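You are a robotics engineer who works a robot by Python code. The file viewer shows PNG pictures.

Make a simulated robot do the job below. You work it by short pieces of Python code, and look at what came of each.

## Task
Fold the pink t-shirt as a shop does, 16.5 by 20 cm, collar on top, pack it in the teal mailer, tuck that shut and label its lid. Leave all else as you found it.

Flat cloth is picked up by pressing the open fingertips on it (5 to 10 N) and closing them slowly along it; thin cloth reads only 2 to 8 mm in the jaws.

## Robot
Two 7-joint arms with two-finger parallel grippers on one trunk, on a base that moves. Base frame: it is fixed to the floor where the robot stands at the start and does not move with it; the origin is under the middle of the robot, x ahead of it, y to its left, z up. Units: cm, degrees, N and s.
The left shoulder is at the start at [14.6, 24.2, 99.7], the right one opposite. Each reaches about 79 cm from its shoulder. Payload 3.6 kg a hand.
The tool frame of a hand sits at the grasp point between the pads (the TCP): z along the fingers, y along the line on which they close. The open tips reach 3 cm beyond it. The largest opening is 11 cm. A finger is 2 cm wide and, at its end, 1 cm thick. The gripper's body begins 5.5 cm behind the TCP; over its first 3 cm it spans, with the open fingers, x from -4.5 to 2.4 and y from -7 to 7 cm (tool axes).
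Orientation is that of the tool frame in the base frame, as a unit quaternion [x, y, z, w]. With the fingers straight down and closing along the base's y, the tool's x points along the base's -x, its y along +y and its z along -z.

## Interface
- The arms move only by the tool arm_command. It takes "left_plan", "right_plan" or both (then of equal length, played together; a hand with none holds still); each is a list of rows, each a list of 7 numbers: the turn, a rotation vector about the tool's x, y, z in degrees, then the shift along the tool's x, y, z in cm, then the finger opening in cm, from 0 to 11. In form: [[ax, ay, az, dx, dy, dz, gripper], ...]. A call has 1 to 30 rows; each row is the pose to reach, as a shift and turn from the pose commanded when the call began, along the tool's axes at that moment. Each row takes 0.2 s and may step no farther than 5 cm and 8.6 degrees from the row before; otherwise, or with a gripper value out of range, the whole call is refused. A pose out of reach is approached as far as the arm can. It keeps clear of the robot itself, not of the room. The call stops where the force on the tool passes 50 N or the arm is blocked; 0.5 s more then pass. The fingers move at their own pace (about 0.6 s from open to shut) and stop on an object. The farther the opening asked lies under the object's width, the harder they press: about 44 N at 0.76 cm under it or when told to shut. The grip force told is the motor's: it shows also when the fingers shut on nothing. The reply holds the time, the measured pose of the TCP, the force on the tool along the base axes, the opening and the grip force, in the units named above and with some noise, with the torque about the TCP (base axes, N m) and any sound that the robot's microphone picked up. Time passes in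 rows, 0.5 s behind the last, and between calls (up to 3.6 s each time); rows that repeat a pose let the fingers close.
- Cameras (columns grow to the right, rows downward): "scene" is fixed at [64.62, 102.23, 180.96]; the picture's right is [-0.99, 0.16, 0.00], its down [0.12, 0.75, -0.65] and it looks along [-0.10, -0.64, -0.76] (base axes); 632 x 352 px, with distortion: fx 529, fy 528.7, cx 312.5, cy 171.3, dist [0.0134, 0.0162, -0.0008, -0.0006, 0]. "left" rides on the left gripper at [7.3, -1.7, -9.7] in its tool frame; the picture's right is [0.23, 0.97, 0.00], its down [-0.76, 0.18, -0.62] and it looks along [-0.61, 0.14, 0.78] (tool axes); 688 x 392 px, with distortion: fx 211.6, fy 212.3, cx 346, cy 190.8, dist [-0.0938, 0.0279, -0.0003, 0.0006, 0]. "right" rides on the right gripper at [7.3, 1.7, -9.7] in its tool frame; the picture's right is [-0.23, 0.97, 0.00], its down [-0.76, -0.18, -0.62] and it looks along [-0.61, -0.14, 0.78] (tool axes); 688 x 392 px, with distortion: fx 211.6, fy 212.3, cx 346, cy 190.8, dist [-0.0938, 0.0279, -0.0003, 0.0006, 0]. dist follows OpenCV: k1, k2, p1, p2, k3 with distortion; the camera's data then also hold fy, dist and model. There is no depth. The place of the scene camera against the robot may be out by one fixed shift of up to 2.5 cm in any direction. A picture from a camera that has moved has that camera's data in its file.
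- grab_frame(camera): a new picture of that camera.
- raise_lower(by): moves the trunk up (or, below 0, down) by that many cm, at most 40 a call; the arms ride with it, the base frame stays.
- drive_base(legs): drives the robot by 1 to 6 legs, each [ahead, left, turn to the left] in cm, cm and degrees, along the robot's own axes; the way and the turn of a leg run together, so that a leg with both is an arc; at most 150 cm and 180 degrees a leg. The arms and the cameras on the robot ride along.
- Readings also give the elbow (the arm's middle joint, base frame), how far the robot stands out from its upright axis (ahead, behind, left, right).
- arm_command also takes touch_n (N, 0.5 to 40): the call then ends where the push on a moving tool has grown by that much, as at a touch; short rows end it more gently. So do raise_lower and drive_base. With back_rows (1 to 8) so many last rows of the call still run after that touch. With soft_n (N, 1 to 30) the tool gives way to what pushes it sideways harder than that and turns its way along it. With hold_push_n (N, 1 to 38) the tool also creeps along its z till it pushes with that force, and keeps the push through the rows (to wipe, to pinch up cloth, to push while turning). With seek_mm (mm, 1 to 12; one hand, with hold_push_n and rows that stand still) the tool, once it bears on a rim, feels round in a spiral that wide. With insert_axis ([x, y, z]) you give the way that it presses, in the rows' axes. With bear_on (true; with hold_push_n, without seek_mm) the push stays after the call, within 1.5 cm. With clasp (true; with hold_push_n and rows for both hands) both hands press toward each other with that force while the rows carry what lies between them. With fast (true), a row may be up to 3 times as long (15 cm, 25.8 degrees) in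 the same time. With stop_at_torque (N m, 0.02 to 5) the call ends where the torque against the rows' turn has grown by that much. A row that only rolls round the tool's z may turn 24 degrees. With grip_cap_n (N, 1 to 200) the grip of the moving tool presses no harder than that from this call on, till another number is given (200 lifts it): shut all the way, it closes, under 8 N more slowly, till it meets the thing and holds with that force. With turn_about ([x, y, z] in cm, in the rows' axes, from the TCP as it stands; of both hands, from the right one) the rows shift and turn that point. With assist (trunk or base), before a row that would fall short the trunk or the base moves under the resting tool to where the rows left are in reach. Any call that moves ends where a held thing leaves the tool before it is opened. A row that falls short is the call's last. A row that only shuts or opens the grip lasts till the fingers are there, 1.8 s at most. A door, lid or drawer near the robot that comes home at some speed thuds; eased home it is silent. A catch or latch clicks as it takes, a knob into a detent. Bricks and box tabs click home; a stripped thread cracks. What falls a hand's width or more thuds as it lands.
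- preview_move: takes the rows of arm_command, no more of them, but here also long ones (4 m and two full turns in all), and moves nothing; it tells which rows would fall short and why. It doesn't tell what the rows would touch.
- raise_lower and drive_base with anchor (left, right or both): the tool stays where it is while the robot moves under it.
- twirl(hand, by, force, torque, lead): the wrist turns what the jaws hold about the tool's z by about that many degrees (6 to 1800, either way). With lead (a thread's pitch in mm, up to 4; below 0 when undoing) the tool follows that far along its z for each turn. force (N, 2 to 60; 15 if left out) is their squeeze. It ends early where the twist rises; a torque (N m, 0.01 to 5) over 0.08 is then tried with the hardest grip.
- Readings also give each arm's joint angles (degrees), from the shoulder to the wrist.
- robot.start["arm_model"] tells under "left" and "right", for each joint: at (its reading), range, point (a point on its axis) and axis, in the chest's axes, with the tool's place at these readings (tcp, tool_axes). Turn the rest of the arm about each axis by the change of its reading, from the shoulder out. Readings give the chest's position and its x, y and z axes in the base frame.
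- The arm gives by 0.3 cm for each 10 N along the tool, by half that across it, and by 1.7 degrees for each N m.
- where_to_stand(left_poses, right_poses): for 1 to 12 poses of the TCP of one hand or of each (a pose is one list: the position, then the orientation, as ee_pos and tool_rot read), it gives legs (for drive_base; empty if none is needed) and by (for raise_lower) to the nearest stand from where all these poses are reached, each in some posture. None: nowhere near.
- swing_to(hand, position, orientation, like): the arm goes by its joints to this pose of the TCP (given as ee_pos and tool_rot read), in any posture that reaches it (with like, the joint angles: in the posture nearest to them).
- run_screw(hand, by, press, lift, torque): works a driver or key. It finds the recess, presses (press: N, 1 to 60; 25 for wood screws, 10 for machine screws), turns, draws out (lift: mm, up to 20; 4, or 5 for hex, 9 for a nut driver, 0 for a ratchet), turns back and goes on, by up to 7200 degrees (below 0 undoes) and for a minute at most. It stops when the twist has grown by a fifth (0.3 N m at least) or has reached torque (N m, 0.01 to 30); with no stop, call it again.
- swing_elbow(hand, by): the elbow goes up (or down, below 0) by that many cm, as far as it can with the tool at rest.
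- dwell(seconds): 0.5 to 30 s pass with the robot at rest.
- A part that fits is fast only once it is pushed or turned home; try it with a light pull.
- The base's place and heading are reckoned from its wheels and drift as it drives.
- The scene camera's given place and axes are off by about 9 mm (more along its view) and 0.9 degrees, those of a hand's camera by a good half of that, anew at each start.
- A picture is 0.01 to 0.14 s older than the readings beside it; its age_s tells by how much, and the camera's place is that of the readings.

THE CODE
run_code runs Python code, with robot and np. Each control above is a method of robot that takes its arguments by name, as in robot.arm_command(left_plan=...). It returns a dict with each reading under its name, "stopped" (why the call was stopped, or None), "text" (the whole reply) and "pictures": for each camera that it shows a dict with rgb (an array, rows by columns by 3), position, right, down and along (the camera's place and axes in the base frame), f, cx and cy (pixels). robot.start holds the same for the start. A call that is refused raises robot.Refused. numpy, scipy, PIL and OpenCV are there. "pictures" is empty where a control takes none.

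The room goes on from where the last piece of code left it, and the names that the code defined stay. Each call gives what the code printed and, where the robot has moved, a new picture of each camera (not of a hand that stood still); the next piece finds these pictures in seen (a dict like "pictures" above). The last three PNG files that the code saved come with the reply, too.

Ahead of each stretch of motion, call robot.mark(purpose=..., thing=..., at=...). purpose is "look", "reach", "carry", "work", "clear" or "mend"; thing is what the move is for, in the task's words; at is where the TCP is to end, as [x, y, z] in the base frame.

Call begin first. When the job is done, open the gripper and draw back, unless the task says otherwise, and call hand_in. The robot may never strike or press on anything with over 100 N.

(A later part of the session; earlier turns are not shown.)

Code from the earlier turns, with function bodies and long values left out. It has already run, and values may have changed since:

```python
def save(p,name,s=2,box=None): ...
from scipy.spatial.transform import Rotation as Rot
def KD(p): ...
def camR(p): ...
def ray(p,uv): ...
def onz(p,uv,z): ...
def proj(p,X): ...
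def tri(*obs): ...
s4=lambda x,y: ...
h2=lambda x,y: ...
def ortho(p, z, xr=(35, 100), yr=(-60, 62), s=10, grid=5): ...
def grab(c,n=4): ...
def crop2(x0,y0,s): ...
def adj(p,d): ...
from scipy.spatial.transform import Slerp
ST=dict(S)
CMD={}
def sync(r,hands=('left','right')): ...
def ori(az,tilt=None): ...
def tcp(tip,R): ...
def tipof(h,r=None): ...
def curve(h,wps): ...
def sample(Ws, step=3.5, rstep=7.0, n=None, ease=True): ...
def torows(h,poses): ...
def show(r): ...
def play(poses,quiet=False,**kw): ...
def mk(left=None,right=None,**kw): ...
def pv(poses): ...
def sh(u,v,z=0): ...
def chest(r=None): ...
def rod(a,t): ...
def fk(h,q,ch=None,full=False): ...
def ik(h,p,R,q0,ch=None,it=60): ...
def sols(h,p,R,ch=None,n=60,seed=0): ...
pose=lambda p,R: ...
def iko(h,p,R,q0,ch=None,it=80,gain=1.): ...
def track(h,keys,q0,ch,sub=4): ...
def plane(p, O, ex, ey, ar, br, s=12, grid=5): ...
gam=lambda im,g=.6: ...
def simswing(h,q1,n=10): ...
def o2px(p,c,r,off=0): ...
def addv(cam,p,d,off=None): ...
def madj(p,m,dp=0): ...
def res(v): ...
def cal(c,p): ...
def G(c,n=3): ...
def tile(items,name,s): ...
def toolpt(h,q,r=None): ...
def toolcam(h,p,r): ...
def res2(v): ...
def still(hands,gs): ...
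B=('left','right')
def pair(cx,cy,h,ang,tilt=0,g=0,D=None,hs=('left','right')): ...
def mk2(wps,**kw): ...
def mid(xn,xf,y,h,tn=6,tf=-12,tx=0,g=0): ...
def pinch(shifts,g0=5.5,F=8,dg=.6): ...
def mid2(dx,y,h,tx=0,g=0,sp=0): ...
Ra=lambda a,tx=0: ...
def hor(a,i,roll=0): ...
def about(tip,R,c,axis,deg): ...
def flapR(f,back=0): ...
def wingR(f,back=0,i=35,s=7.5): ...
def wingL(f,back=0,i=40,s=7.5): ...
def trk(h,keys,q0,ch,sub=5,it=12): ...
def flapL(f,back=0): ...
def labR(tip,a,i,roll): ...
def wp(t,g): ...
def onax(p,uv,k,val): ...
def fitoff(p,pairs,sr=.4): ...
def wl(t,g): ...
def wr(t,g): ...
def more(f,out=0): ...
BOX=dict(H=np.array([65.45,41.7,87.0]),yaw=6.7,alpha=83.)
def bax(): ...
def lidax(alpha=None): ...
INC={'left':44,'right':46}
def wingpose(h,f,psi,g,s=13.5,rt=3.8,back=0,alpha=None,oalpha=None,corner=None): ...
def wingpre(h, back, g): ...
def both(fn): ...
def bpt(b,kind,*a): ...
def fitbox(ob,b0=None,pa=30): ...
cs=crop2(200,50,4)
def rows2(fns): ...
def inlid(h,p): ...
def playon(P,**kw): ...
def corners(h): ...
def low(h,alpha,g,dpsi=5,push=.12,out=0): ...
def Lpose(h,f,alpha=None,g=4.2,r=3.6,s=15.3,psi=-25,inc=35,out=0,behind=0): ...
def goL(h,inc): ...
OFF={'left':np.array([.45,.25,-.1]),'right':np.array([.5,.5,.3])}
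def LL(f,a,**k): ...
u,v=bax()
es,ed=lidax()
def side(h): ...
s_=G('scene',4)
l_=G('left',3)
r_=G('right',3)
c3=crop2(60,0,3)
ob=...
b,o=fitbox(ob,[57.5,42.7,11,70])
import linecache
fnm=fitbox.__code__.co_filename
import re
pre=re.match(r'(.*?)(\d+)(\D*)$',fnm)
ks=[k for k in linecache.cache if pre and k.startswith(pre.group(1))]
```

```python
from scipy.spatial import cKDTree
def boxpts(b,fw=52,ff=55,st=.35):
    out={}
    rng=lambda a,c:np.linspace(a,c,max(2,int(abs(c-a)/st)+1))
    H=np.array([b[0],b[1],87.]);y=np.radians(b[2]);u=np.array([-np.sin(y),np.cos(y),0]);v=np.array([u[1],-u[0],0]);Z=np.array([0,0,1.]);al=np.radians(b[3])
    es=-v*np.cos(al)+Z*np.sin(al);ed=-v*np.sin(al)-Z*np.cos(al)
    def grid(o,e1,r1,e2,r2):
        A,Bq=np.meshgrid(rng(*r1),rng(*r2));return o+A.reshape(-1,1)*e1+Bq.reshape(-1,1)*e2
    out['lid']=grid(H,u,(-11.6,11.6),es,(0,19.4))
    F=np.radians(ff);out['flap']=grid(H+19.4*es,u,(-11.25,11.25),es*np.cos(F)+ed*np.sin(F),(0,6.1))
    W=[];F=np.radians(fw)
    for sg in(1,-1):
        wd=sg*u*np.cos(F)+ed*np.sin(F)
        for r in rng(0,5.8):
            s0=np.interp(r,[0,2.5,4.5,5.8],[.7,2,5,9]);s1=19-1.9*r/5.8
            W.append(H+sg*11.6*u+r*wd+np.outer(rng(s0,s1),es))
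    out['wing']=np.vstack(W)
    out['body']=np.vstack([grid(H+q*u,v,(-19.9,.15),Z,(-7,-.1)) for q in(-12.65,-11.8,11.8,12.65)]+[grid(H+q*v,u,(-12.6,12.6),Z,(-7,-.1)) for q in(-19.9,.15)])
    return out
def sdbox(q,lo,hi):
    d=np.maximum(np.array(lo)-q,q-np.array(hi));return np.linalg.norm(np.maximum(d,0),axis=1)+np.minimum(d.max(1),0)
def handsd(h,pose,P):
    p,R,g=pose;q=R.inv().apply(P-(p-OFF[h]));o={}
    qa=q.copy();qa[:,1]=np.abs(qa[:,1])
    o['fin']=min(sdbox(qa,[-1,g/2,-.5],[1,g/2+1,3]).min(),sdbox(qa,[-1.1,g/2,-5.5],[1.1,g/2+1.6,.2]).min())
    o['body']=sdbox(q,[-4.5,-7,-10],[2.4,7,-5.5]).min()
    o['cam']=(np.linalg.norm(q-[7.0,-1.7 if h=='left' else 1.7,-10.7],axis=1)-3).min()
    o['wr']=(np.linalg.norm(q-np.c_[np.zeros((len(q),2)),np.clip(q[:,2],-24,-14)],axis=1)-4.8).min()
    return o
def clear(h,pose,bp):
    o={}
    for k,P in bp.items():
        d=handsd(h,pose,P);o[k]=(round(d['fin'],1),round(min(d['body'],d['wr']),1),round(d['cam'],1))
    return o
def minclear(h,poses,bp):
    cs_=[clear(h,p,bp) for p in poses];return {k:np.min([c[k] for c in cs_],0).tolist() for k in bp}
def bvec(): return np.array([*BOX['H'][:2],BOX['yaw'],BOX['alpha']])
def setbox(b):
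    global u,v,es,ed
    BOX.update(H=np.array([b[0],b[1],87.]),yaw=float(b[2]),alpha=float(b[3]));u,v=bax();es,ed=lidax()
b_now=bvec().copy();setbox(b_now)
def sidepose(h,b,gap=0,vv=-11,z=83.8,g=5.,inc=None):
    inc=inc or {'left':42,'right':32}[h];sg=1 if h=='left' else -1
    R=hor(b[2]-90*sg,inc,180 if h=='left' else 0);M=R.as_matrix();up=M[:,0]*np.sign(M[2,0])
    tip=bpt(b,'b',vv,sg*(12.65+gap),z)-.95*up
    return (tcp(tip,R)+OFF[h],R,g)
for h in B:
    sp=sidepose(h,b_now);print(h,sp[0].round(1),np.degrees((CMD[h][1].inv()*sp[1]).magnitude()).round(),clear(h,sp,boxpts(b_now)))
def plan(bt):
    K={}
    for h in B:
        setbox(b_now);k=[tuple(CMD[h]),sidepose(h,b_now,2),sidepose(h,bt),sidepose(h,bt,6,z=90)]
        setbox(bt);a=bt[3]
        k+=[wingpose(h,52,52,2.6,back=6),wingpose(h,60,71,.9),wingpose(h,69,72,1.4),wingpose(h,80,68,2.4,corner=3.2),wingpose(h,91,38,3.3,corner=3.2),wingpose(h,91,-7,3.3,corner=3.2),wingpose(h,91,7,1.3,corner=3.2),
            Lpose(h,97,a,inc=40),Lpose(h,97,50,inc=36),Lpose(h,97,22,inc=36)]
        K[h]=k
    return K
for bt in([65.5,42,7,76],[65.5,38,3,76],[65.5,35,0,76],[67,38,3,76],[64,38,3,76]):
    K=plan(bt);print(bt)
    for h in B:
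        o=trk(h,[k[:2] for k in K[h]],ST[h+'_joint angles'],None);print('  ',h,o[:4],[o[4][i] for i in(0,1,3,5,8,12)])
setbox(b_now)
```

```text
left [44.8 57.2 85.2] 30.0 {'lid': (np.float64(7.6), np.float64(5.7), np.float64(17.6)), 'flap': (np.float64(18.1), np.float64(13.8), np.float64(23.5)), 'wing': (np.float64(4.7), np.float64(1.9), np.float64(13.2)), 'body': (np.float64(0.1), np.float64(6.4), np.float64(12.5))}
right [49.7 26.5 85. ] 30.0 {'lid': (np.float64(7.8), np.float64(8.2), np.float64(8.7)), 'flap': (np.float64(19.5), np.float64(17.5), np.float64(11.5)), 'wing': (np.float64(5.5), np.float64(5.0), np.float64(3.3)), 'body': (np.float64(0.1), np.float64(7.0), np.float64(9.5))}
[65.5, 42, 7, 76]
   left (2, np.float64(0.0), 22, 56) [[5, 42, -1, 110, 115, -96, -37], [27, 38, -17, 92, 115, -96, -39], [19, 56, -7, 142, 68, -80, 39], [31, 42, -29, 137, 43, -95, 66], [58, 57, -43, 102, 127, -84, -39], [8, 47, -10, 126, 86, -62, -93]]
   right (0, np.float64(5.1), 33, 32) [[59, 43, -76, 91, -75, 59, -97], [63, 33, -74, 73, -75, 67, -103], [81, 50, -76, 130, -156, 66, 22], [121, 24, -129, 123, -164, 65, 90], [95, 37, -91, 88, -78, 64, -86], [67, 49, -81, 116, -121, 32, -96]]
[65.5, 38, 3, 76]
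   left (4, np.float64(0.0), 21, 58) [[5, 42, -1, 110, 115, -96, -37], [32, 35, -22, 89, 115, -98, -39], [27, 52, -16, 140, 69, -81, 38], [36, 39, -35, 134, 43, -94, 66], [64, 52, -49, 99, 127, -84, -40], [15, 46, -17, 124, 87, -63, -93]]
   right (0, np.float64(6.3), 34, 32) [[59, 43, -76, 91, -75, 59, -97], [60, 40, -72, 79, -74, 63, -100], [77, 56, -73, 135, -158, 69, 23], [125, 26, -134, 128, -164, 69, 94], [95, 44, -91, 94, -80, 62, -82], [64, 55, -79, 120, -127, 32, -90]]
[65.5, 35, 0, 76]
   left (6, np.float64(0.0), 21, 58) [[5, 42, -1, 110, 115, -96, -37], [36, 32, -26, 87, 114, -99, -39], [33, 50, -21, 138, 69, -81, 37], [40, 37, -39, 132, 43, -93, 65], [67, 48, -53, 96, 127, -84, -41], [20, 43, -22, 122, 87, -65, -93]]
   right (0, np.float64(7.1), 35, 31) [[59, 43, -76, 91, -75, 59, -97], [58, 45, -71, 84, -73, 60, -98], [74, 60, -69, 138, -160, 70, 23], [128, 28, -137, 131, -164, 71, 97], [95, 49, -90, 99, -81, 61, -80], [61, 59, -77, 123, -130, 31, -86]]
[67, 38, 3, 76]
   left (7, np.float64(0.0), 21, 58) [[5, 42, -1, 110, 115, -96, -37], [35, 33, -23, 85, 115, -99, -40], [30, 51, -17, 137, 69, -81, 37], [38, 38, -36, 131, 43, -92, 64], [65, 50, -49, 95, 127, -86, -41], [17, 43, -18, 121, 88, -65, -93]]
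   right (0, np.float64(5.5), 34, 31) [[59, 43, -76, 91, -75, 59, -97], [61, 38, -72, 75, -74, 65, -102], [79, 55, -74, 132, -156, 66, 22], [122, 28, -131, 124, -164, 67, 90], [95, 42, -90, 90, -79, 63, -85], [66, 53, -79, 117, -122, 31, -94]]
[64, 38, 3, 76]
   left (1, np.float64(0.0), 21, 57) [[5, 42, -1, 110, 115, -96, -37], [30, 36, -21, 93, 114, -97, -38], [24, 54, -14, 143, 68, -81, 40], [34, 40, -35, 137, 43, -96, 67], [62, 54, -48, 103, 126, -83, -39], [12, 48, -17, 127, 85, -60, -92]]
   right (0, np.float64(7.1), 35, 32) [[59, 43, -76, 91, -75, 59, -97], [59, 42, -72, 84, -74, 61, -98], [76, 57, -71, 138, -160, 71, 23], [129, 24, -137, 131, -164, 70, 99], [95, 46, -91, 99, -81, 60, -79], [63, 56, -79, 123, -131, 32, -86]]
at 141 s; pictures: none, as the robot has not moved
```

```python
def plan(bt,oa,s=13.5):
    K={}
    for h in B:
        setbox(b_now);k=[tuple(CMD[h]),sidepose(h,b_now,2),sidepose(h,bt),sidepose(h,bt,6,z=90)]
        setbox(bt);a=bt[3];kw=dict(oalpha=oa,s=s)
        k+=[wingpose(h,52,52,2.6,back=6,**kw),wingpose(h,62,72,.9,**kw),wingpose(h,72,76,1.3,**kw),wingpose(h,82,68,2.2,corner=3.2,**kw),wingpose(h,91,38,3.3,corner=3.2,**kw),wingpose(h,91,-7,3.3,corner=3.2,**kw),wingpose(h,91,7,1.3,corner=3.2,**kw),
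            Lpose(h,97,a,inc=40),Lpose(h,97,50,inc=36),Lpose(h,97,22,inc=36)]
        K[h]=k
    return K
for bt in([67,40,7,76],[69,40,7,76],[69,42,10,76],[69,38,3,76]):
  for oa,s in((80,13.5),(84,13.5),(84,12.5),(88,12.5)):
    K=plan(bt,oa,s);print(bt,oa,s)
    for h in B:
        o=trk(h,[k[:2] for k in K[h]],ST[h+'_joint angles'],None,sub=4);
        cl=[clear(h,K[h][i],{'flap':boxpts(bt)['flap']})['flap'] for i in(4,5,6,7,8)]
        print('  ',h,o[:4],o[4][5],np.min(cl,0))
setbox(b_now)
```

```text
[67, 40, 7, 76] 80 13.5
   left (6, np.float64(0.0), 27, 61) [41, 38, -38, 132, 47, -105, 77] [ 4.5  1.4 11. ]
   right (0, np.float64(1.5), 39, 32) [115, 30, -120, 119, -164, 66, 78] [4.3 3.  3.8]
[67, 40, 7, 76] 84 13.5
   left (8, np.float64(0.0), 27, 63) [47, 41, -42, 131, 55, -107, 82] [ 4.1  0.8 10.4]
   right (4, np.float64(0.0), 36, 32) [112, 31, -115, 117, -160, 66, 70] [3.8 2.5 3.7]
[67, 40, 7, 76] 84 12.5
   left (9, np.float64(0.0), 27, 63) [44, 39, -40, 130, 53, -105, 80] [ 4.7  1.3 10.7]
   right (2, np.float64(0.0), 37, 32) [111, 31, -115, 116, -162, 66, 71] [4.4 3.1 3. ]
[67, 40, 7, 76] 88 12.5
   left (11, np.float64(0.0), 27, 64) [50, 42, -44, 128, 60, -106, 84] [ 4.2  0.7 10. ]
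   right (10, np.float64(0.0), 34, 32) [110, 31, -113, 114, -154, 65, 65] [3.9 2.5 2.9]
[69, 40, 7, 76] 80 13.5
   left (10, np.float64(0.0), 26, 63) [43, 37, -38, 128, 47, -102, 75] [ 4.5  1.4 11. ]
   right (0, np.float64(0.6), 39, 33) [112, 30, -117, 115, -164, 64, 73] [4.3 3.  3.8]
[69, 40, 7, 76] 84 13.5
   left (12, np.float64(0.0), 26, 65) [48, 39, -42, 126, 54, -104, 79] [ 4.1  0.8 10.4]
   right (6, np.float64(0.0), 36, 33) [111, 31, -113, 113, -158, 64, 67] [3.8 2.5 3.7]
[69, 40, 7, 76] 84 12.5
   left (13, np.float64(0.0), 26, 65) [46, 38, -41, 126, 52, -102, 77] [ 4.7  1.3 10.7]
   right (5, np.float64(0.0), 37, 33) [109, 31, -114, 112, -159, 63, 68] [4.4 3.1 3. ]
[69, 40, 7, 76] 88 12.5
   left (16, np.float64(0.0), 26, 67) [51, 40, -45, 124, 59, -104, 81] [ 4.2  0.7 10. ]
   right (12, np.float64(0.0), 34, 34) [109, 31, -111, 109, -152, 63, 62] [3.9 2.5 2.9]
[69, 42, 10, 76] 80 13.5
   left (8, np.float64(0.0), 26, 61) [41, 38, -37, 130, 47, -105, 78] [ 4.5  1.4 11. ]
   right (0, np.float64(0.1), 38, 34) [108, 30, -112, 111, -164, 62, 68] [4.3 3.  3.8]
[69, 42, 10, 76] 84 13.5
   left (10, np.float64(0.0), 27, 63) [47, 40, -41, 128, 54, -107, 82] [ 4.1  0.8 10.4]
   right (8, np.float64(0.1), 36, 36) [109, 29, -111, 109, -156, 61, 63] [3.8 2.5 3.7]
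[69, 42, 10, 76] 84 12.5
   left (11, np.float64(0.0), 26, 63) [44, 39, -39, 127, 52, -105, 80] [ 4.7  1.3 10.7]
   right (7, np.float64(0.1), 36, 36) [107, 29, -111, 109, -157, 60, 64] [4.4 3.1 3. ]
[69, 42, 10, 76] 88 12.5
   left (13, np.float64(0.0), 26, 64) [50, 42, -43, 125, 59, -106, 84] [ 4.2  0.7 10. ]
   right (9, np.float64(0.1), 34, 36) [107, 29, -109, 106, -149, 61, 58] [3.9 2.5 2.9]
[69, 38, 3, 76] 80 13.5
   left (13, np.float64(0.0), 25, 64) [44, 36, -39, 126, 48, -98, 70] [ 4.5  1.4 11. ]
   right (0, np.float64(1.2), 39, 31) [117, 29, -123, 118, -164, 66, 81] [4.3 3.  3.8]
[69, 38, 3, 76] 84 13.5
   left (16, np.float64(0.0), 26, 68) [50, 38, -43, 124, 55, -100, 74] [ 4.1  0.8 10.4]
   right (4, np.float64(0.0), 36, 31) [114, 31, -117, 116, -160, 67, 73] [3.8 2.5 3.7]
[69, 38, 3, 76] 84 12.5
   left (16, np.float64(0.0), 25, 67) [48, 38, -42, 123, 53, -98, 72] [ 4.7  1.3 10.7]
   right (3, np.float64(0.0), 37, 31) [113, 31, -118, 115, -161, 66, 73] [4.4 3.1 3. ]
[69, 38, 3, 76] 88 12.5
   left (19, np.float64(0.0), 25, 70) [53, 39, -45, 121, 59, -100, 76] [ 4.2  0.7 10. ]
   right (10, np.float64(0.0), 34, 31) [112, 31, -114, 113, -154, 66, 67] [3.9 2.5 2.9]
at 141 s; pictures: none, as the robot has not moved
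```

```python
OFF={'left':np.array([.4,.5,.1]),'right':np.array([.48,.45,.45])}
bt=np.array([68.5,41.,7.,76.])
W={}
for h in B:
    p0,R0_,g0=CMD[h];t=sidepose(h,b_now,.3);m=sidepose(h,b_now,5.0,z=90,vv=-9.5);sl=Slerp([0,1],Rot.concatenate([R0_,t[1]]))
    W[h]=[(m[0],sl(.75),4.5),t]
P=mk(left=W['left'],right=W['right'],step=2.8)
bp=boxpts(b_now)
for h in B: print(h,minclear(h,P[h],bp))
r=pv(P)
ok='short' not in r['text'] and all(min(minclear(h,P[h],bp)['wing'])>.9 for h in B)
if ok:
    robot.mark(purpose='mend',thing='teal mailer',at=W['left'][-1][0].round(1).tolist())
    r=play(P,touch_n=10) if False else play(P)
    s_,l_,r_=G('scene',4),G('left'),G('right')
    save(gam(s_['rgb']),'a.png',4,(200,50,440,340));save(gam(r_['rgb'],.7),'b.png',3,(160,0,560,260));save(gam(l_['rgb'],.6),'c.png',3,(160,0,560,260))
```

```text
left {'lid': [5.1, 5.9, 17.9], 'flap': [7.4, 9.4, 18.3], 'wing': [2.3, 2.2, 13.4], 'body': [0.3, 6.6, 12.8]}
right {'lid': [7.2, 8.5, 8.9], 'flap': [9.5, 12.7, 10.8], 'wing': [3.2, 5.3, 3.6], 'body': [0.3, 7.2, 9.7]}
11 rows: every row is in reach
t 144.8 stopped None
left tcp [44.61, 57.51, 85.21] tip [44.98 55.31 83.21] F [0.0, -0.7, -0.6] open 4.98 0.1 j [6.1, 27.0, 6.7, 111.8, 113.1, -114.4, -28.6] elb [14.2, 72.2, 90.5]
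right tcp [49.73, 26.23, 85.09] tip [49.32 28.74 83.5 ] F [0.4, -0.2, -1.1] open 5.1 0.0 j [60.1, 41.9, -77.9, 91.8, -75.2, 56.6, -93.7] elb [32.6, -9.41, 103.11]
at 145 s; pictures: scene, right, left, a.png, b.png, c.png
```

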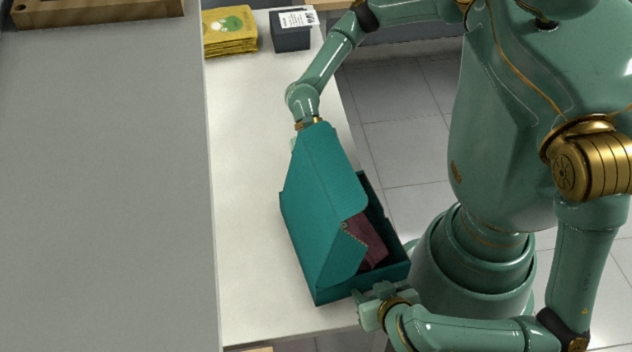

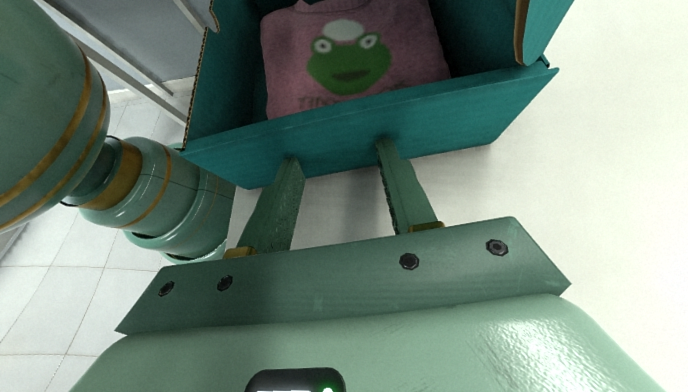

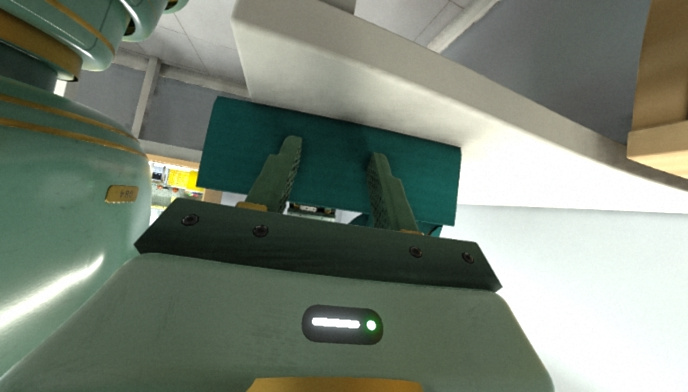

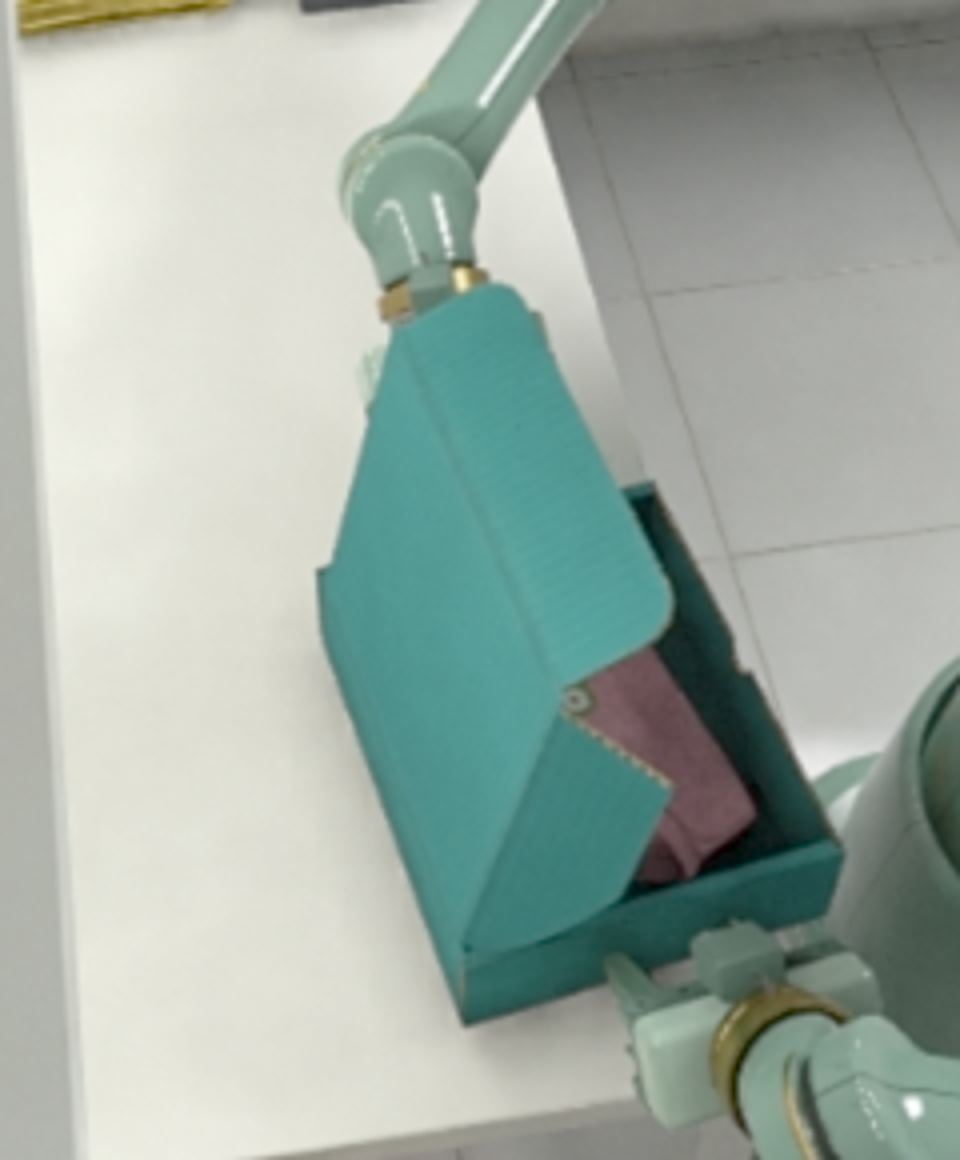

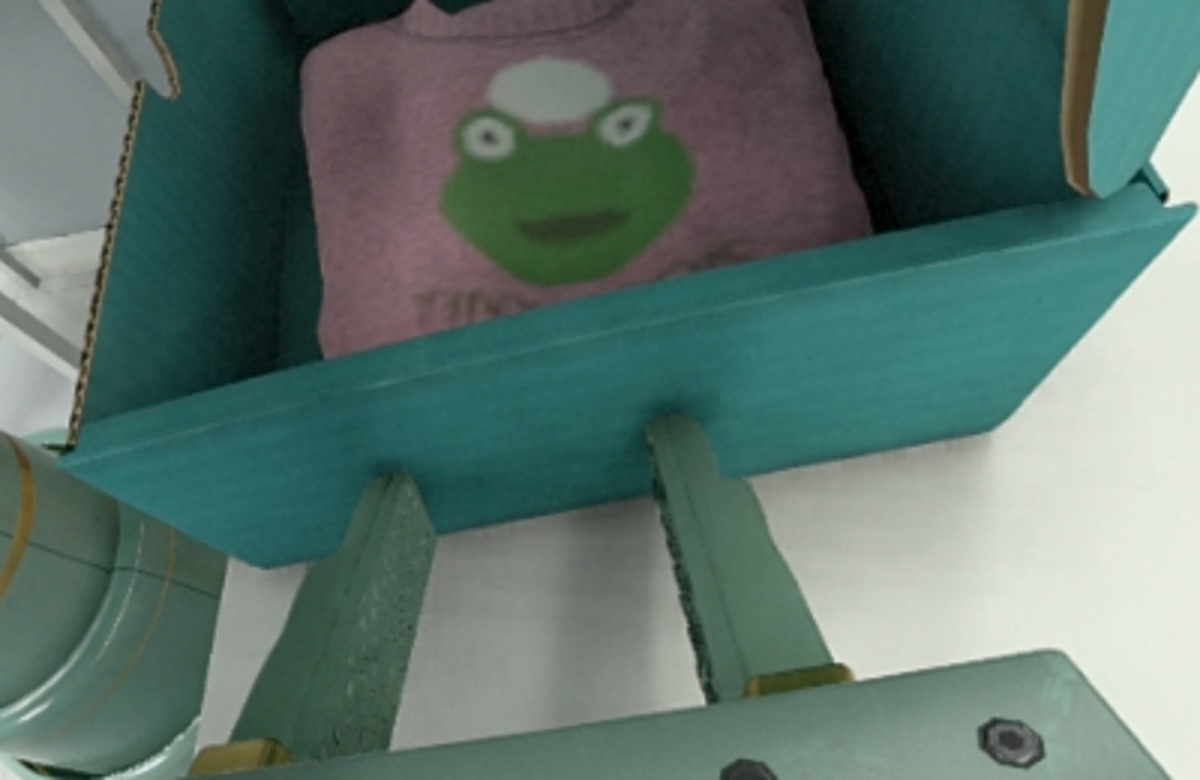

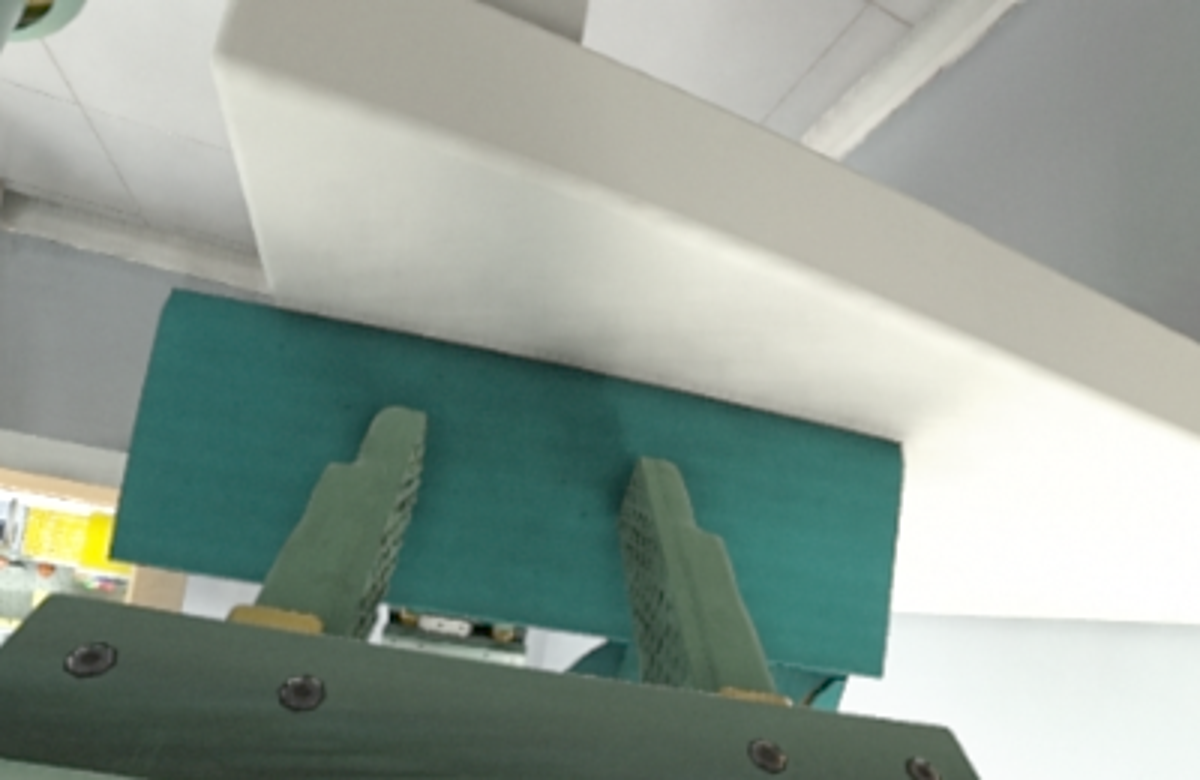

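```python
P=mk(left=[sidepose('left',bt,.3)],right=[sidepose('right',bt,.3)],step=2.0)
S=still(B,[5.,5.,5.]);P={h:S[h]+P[h] for h in B}
r=pv(P)
if 'short' not in r['text']:
    robot.mark(purpose='carry',thing='teal mailer',at=P['left'][-1][0].round(1).tolist())
    r=play(P,hold_push_n=6,clasp=True)
    print(r['text'])
    s_,l_,r_=G('scene',4),G('left'),G('right')
    save(gam(s_['rgb']),'a.png',4,(200,50,440,340));save(gam(r_['rgb'],.7),'b.png',3,(160,0,590,260));save(gam(l_['rgb'],.6),'c.png',3,(160,0,560,260))
```

```text
11 rows: every row is in reach
t 147.5 stopped None
left tcp [56.14, 55.56, 85.26] tip [56.41 53.35 83.25] F [-0.7, 5.5, -0.7] open 4.98 0.0 j [30.6, 23.3, -5.0, 85.7, 109.5, -114.7, -33.6] elb [26.01, 69.81, 92.67]
right tcp [59.86, 24.57, 85.04] tip [59.54 27.09 83.45] F [0.9, -5.8, -1.2] open 5.1 0.4 j [66.6, 29.8, -76.1, 61.9, -71.9, 72.3, -110.2] elb [37.09, -3.71, 103.78]
t: 147.5
left_ee_pos: [56.14, 55.56, 85.26]
left_tool_rot: [0.606, 0.684, -0.269, 0.303]
left_ft_force: [-0.7, 5.5, -0.7]
left_torque: [0.04, 0.02, -0.12]
left_opening: 4.98
left_grasp_force: 0.0
left_joint angles: [30.6, 23.3, -5.0, 85.7, 109.5, -114.7, -33.6]
left_elbow: [26.01, 69.81, 92.67]
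right_ee_pos: [59.86, 24.57, 85.04]
right_tool_rot: [0.58, 0.654, 0.319, -0.365]
right_ft_force: [0.9, -5.8, -1.2]
right_torque: [0.11, 0.0, 0.25]
right_opening: 5.1
right_grasp_force: 0.4
right_joint angles: [66.6, 29.8, -76.1, 61.9, -71.9, 72.3, -110.2]
right_elbow: [37.09, -3.71, 103.78]
left joints allow a turn about the tool's z of: [150.0, -220.0]
right joints allow a turn about the tool's z of: [310.0, -60.0]
trunk travel left (down, up): [-29.8, 46.5]
robot x, y, heading: [5.25, 33.58, 0.1]
stands out: [62.0, 30.0, 43.0, 45.0]
chest position: [10.6, 33.5, 118.53]
chest axes: [[0.9888, 0.0008, -0.1492], [-0.0008, 1.0, 0.0], [0.1492, 0.0001, 0.9888]]
stops so far: 1, the hardest at 59 N
at 148 s; pictures: scene, right, left, a.png, b.png, c.png
```

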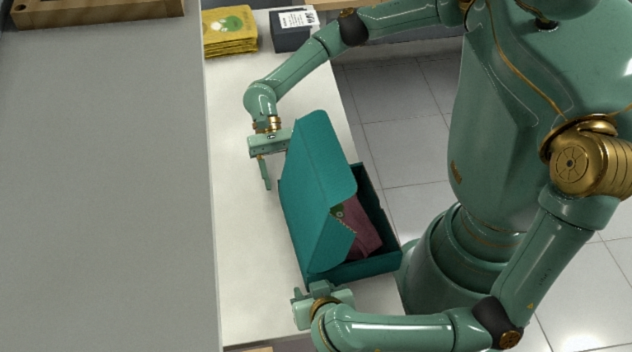

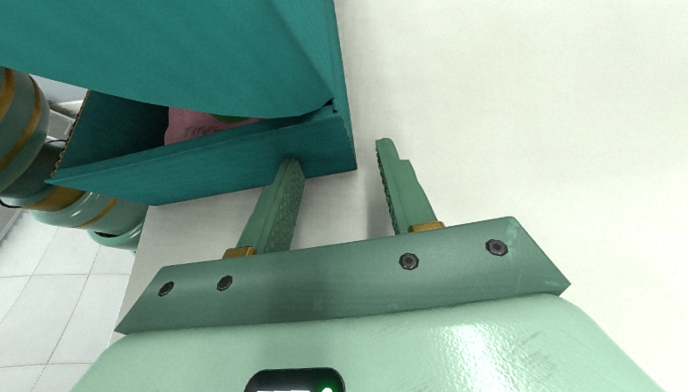

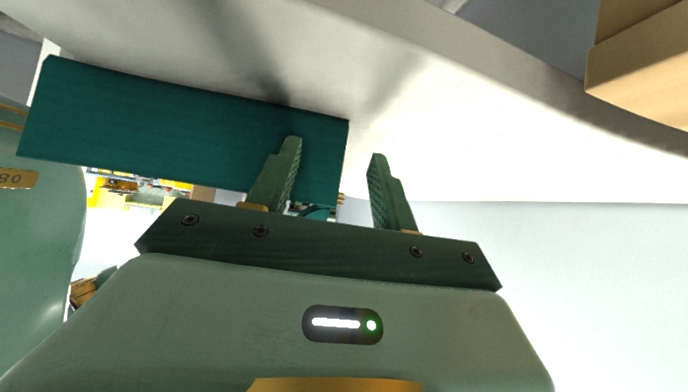

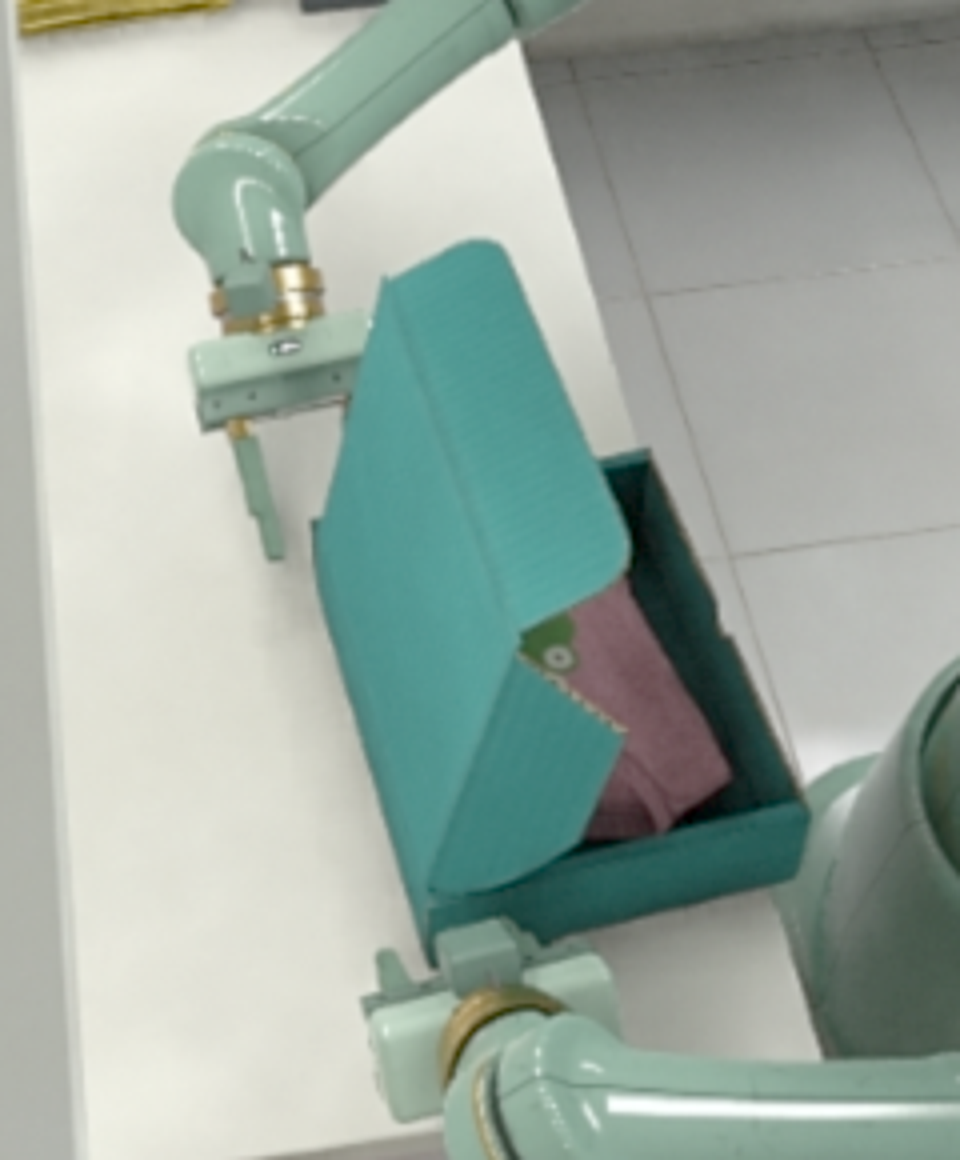

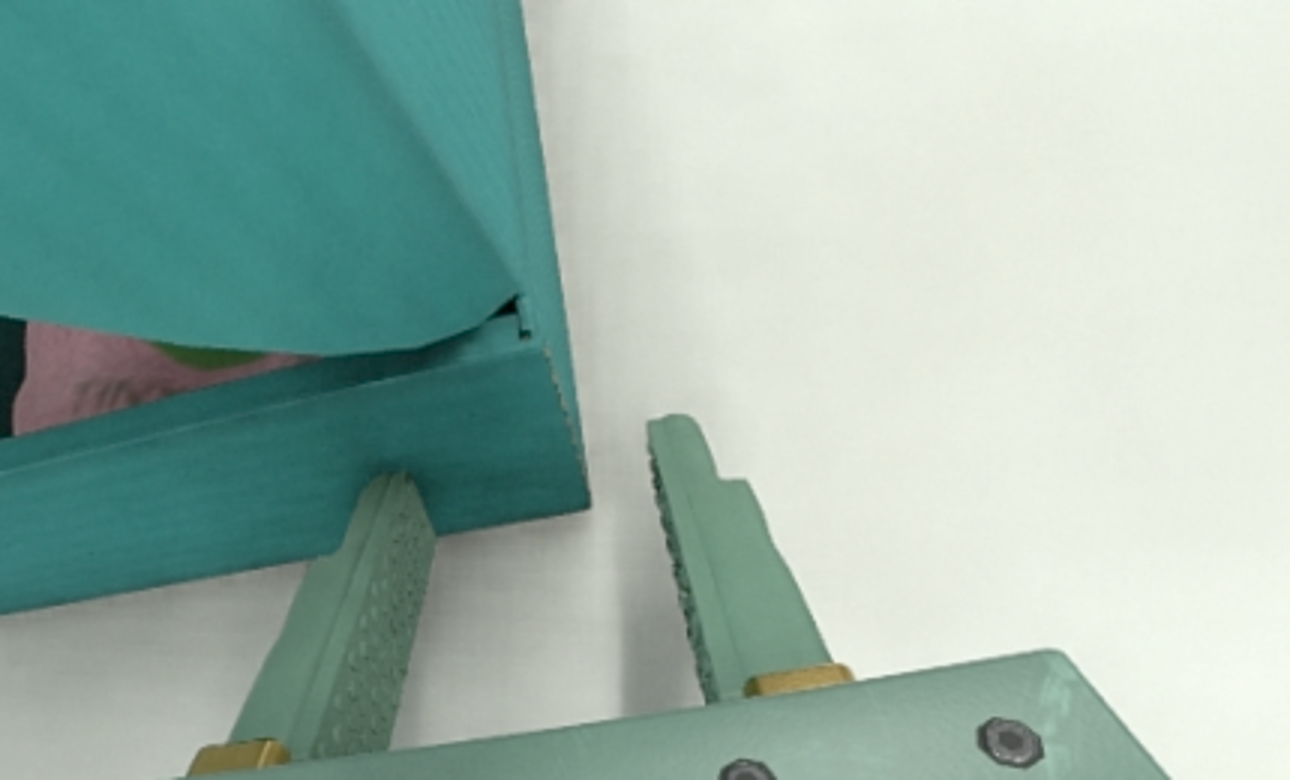

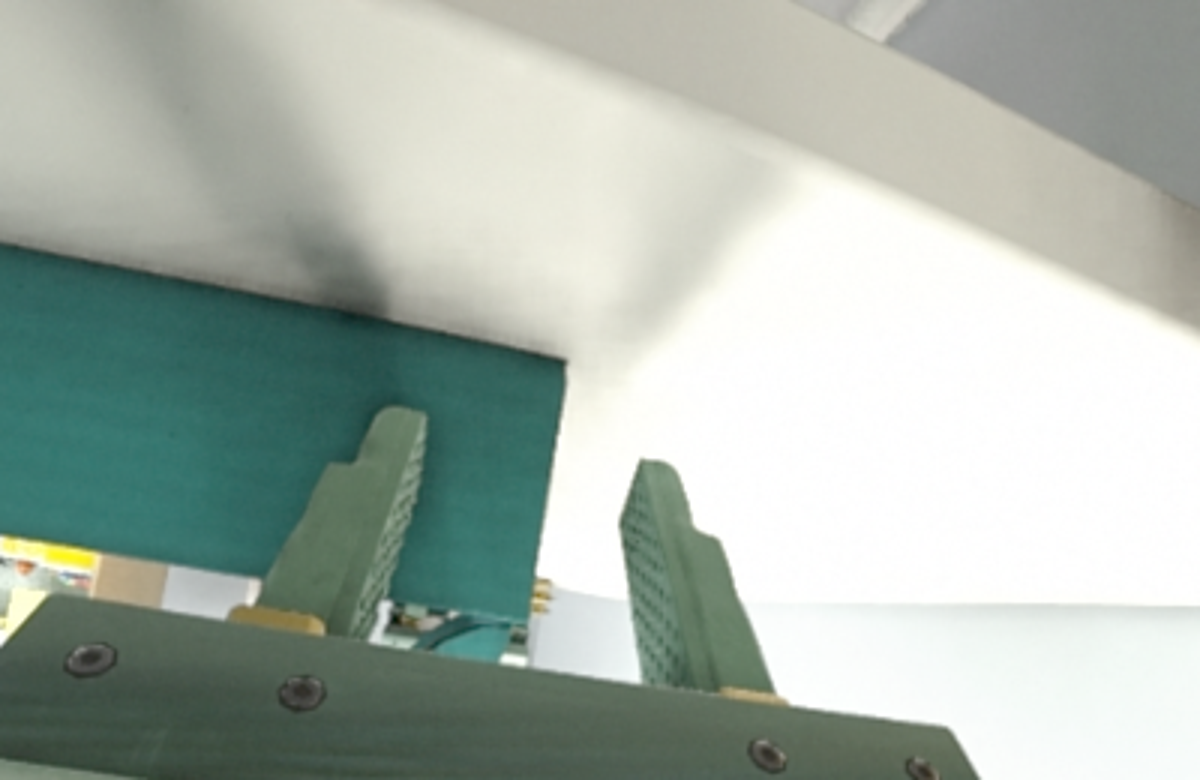

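```python
cL=crop2(160,0,3)
ob=[('scene',s_,('b',-19.9,-12.6,86.9),cs(648,450)),('scene',s_,('b',-19.9,12.6,86.9),cs(807,806)),('scene',s_,('b',-19.9,12.6,80),cs(795,874)),
('scene',s_,('b',.15,-12.6,86.9),cs(312,521)),('scene',s_,('b',.15,12.6,80),cs(433,965)),('scene',s_,('l',-11.25,19.4),cs(388,279)),('scene',s_,('l',11.25,19.4),cs(520,635)),
('right',r_,('b',.15,-12.6,86.9),cL(548,343)),('right',r_,('b',.15,-12.6,80),cL(590,507)),('right',r_,('b',-19.9,-12.6,86.9),(44,182)),
('left',l_,('b',.15,12.6,80),cL(567,360)),('left',l_,('b',.15,12.6,86.9),cL(528,620)),('left',l_,('b',-19.9,12.6,86.9),(17,154)),('left',l_,('b',-19.9,12.6,80),(47,54))]
b,o=fitbox(ob,[58,41,7,76])
for v_ in (-19.9,0.15):
    for u_ in (-12.6,12.6): print(v_,u_,bpt(b,'b',v_,u_,80).round(1))
l_=G('left',6);r_=G('right',6)
save(gam(l_['rgb'],.7),'c.png',8,(0,20,150,130));save(gam(r_['rgb'],.7),'b.png',7,(30,130,200,250))
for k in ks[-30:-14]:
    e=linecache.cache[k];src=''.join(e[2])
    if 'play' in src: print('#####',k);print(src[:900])
```

```text
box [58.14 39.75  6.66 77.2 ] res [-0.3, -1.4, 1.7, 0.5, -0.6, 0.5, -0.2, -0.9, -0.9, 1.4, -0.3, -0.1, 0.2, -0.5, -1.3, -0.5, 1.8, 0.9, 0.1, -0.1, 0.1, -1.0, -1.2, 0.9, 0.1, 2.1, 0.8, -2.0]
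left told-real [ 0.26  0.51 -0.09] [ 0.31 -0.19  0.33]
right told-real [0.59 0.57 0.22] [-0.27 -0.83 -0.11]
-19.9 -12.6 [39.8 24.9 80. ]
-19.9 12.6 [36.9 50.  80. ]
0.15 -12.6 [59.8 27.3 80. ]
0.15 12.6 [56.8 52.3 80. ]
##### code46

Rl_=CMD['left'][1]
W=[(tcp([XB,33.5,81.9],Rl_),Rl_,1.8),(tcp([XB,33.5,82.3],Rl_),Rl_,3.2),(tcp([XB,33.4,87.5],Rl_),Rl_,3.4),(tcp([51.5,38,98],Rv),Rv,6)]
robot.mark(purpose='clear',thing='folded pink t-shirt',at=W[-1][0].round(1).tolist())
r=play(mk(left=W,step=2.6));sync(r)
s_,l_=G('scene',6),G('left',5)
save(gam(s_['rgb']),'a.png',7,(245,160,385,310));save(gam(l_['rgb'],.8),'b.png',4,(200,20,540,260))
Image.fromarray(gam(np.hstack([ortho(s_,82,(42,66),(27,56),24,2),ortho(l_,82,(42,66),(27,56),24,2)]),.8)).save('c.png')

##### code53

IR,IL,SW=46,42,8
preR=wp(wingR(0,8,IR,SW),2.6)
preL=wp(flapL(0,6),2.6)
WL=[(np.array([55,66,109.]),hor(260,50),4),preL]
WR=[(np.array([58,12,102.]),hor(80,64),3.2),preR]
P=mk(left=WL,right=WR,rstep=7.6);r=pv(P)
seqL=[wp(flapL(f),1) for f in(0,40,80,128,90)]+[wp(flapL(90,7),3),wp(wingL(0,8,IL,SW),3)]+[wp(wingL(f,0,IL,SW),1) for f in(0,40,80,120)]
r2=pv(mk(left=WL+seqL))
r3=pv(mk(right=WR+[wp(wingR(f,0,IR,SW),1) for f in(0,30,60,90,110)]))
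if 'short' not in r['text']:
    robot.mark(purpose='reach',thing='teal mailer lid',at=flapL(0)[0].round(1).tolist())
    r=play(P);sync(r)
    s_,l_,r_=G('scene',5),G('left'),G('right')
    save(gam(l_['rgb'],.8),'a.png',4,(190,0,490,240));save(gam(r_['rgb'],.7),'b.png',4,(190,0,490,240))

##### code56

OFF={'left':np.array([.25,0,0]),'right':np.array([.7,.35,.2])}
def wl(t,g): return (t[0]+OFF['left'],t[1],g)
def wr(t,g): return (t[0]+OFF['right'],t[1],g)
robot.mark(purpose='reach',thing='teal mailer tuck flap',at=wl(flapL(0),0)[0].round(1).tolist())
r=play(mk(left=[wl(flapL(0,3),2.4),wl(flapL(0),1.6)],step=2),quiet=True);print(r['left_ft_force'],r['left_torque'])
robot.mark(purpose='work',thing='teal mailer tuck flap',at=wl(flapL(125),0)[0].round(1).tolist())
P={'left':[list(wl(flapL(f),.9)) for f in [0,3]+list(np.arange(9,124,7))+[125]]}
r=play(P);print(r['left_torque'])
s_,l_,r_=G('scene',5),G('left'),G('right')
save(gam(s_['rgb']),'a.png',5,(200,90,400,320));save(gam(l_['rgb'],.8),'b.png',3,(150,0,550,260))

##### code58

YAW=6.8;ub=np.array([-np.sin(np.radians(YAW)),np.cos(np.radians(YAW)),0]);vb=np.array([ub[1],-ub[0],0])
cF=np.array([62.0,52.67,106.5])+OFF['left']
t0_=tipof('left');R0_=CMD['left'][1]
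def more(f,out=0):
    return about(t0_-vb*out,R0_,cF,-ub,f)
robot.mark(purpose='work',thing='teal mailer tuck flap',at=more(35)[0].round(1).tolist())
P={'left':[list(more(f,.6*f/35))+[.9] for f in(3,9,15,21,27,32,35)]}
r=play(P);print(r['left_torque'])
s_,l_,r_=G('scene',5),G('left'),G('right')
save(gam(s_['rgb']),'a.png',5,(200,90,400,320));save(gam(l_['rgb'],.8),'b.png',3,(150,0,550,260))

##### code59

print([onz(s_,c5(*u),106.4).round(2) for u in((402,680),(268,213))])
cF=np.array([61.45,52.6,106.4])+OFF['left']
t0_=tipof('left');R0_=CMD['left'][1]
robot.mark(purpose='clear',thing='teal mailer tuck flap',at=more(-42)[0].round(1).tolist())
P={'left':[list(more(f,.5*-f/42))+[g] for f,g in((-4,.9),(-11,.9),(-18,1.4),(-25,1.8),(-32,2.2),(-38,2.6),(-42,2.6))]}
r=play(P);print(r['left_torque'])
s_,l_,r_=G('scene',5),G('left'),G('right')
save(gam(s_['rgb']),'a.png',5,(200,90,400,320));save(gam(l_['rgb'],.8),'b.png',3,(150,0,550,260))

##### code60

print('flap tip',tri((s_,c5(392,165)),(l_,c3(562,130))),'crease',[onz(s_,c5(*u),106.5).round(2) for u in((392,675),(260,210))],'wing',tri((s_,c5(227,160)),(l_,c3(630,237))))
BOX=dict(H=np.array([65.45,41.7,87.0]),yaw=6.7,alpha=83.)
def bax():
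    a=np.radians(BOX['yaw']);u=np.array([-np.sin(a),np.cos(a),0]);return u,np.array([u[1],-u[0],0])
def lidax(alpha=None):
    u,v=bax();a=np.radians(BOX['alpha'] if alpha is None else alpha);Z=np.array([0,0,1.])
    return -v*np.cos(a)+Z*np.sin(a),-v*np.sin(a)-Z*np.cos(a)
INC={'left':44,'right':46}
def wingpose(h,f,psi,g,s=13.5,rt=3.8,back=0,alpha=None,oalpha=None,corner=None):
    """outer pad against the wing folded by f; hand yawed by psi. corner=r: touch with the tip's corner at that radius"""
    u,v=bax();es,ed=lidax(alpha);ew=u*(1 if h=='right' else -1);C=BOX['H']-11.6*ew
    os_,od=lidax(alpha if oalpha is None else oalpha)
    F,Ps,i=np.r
at 148 s; pictures: c.png, b.png
```

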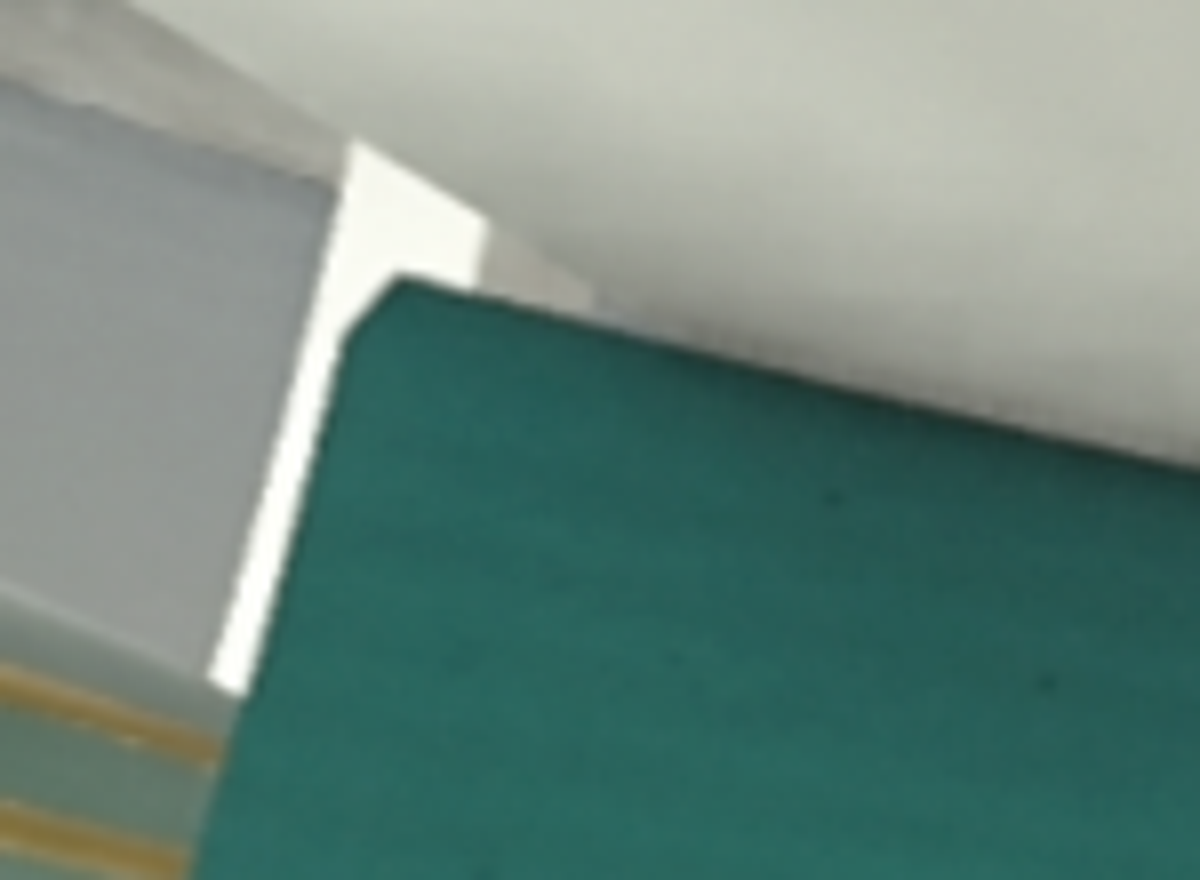

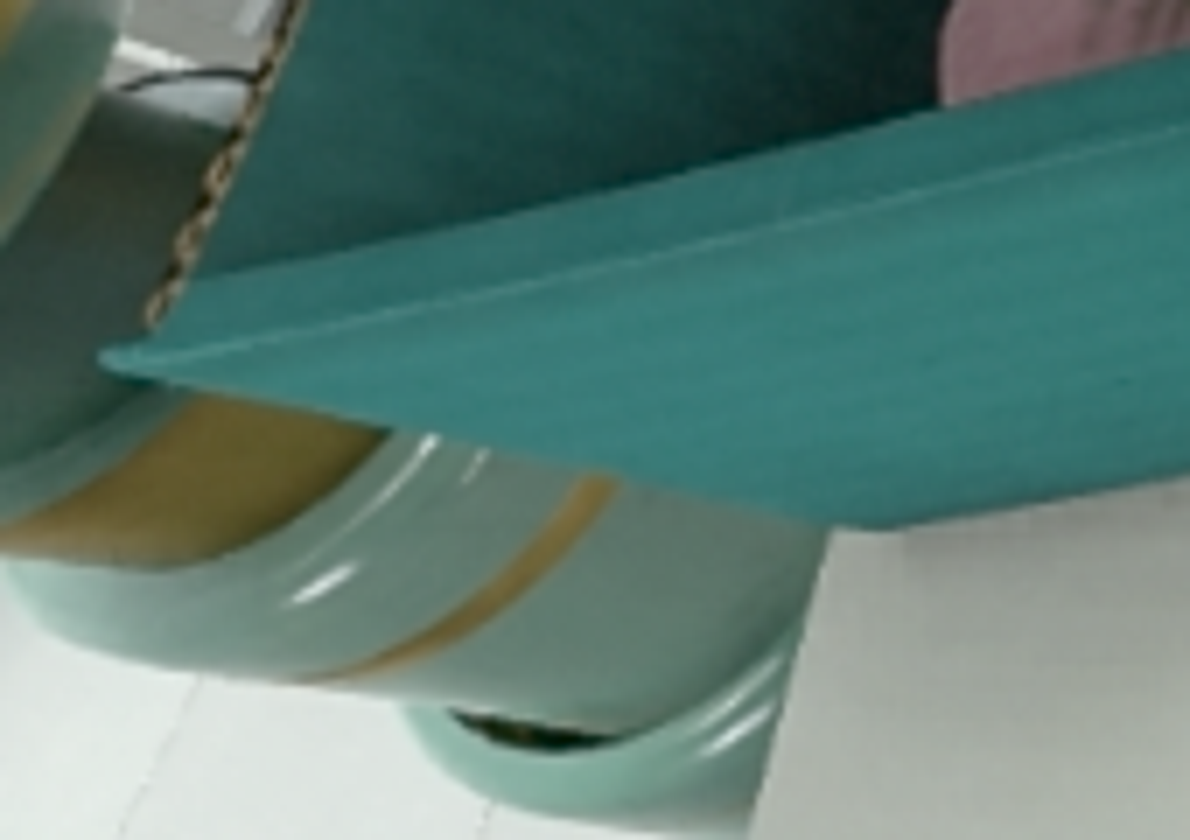

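```python
setbox(b);b_now=b.copy()
def shiftrows(d,ts): return {h:[[CMD[h][0]+np.array(d)*t,CMD[h][1],CMD[h][2]] for t in ts] for h in B}
P=shiftrows(2.0*v,[0,0,.15,.45,.75,1.])
robot.mark(purpose='carry',thing='teal mailer',at=P['left'][-1][0].round(1).tolist())
r=play(P,hold_push_n=9,clasp=True);print(r['left_torque'],r['right_torque'])
l0,r0=l_,r_
s_,l_,r_=G('scene',4),G('left'),G('right')
save(np.vstack([gam(l0['rgb'],.7)[30:260,:560],gam(l_['rgb'],.7)[30:260,:560]]),'c.png',2)
```

```text
t 149.1 stopped None
left tcp [58.17, 55.73, 85.23] tip [58.43 53.53 83.21] F [-1.0, 7.8, -0.4] open 4.98 0.0 j [34.7, 22.3, -5.9, 79.7, 108.6, -114.8, -35.9] elb [27.9, 69.32, 93.48]
right tcp [61.92, 24.79, 85.09] tip [61.58 27.31 83.5 ] F [1.2, -8.2, -1.0] open 5.1 0.2 j [68.6, 25.3, -76.4, 52.9, -71.8, 76.6, -114.7] elb [38.41, -1.41, 104.2]
[0.12, 0.02, -0.17] [0.06, 0.0, 0.3]
at 149 s; pictures: scene, right, left, c.png
```

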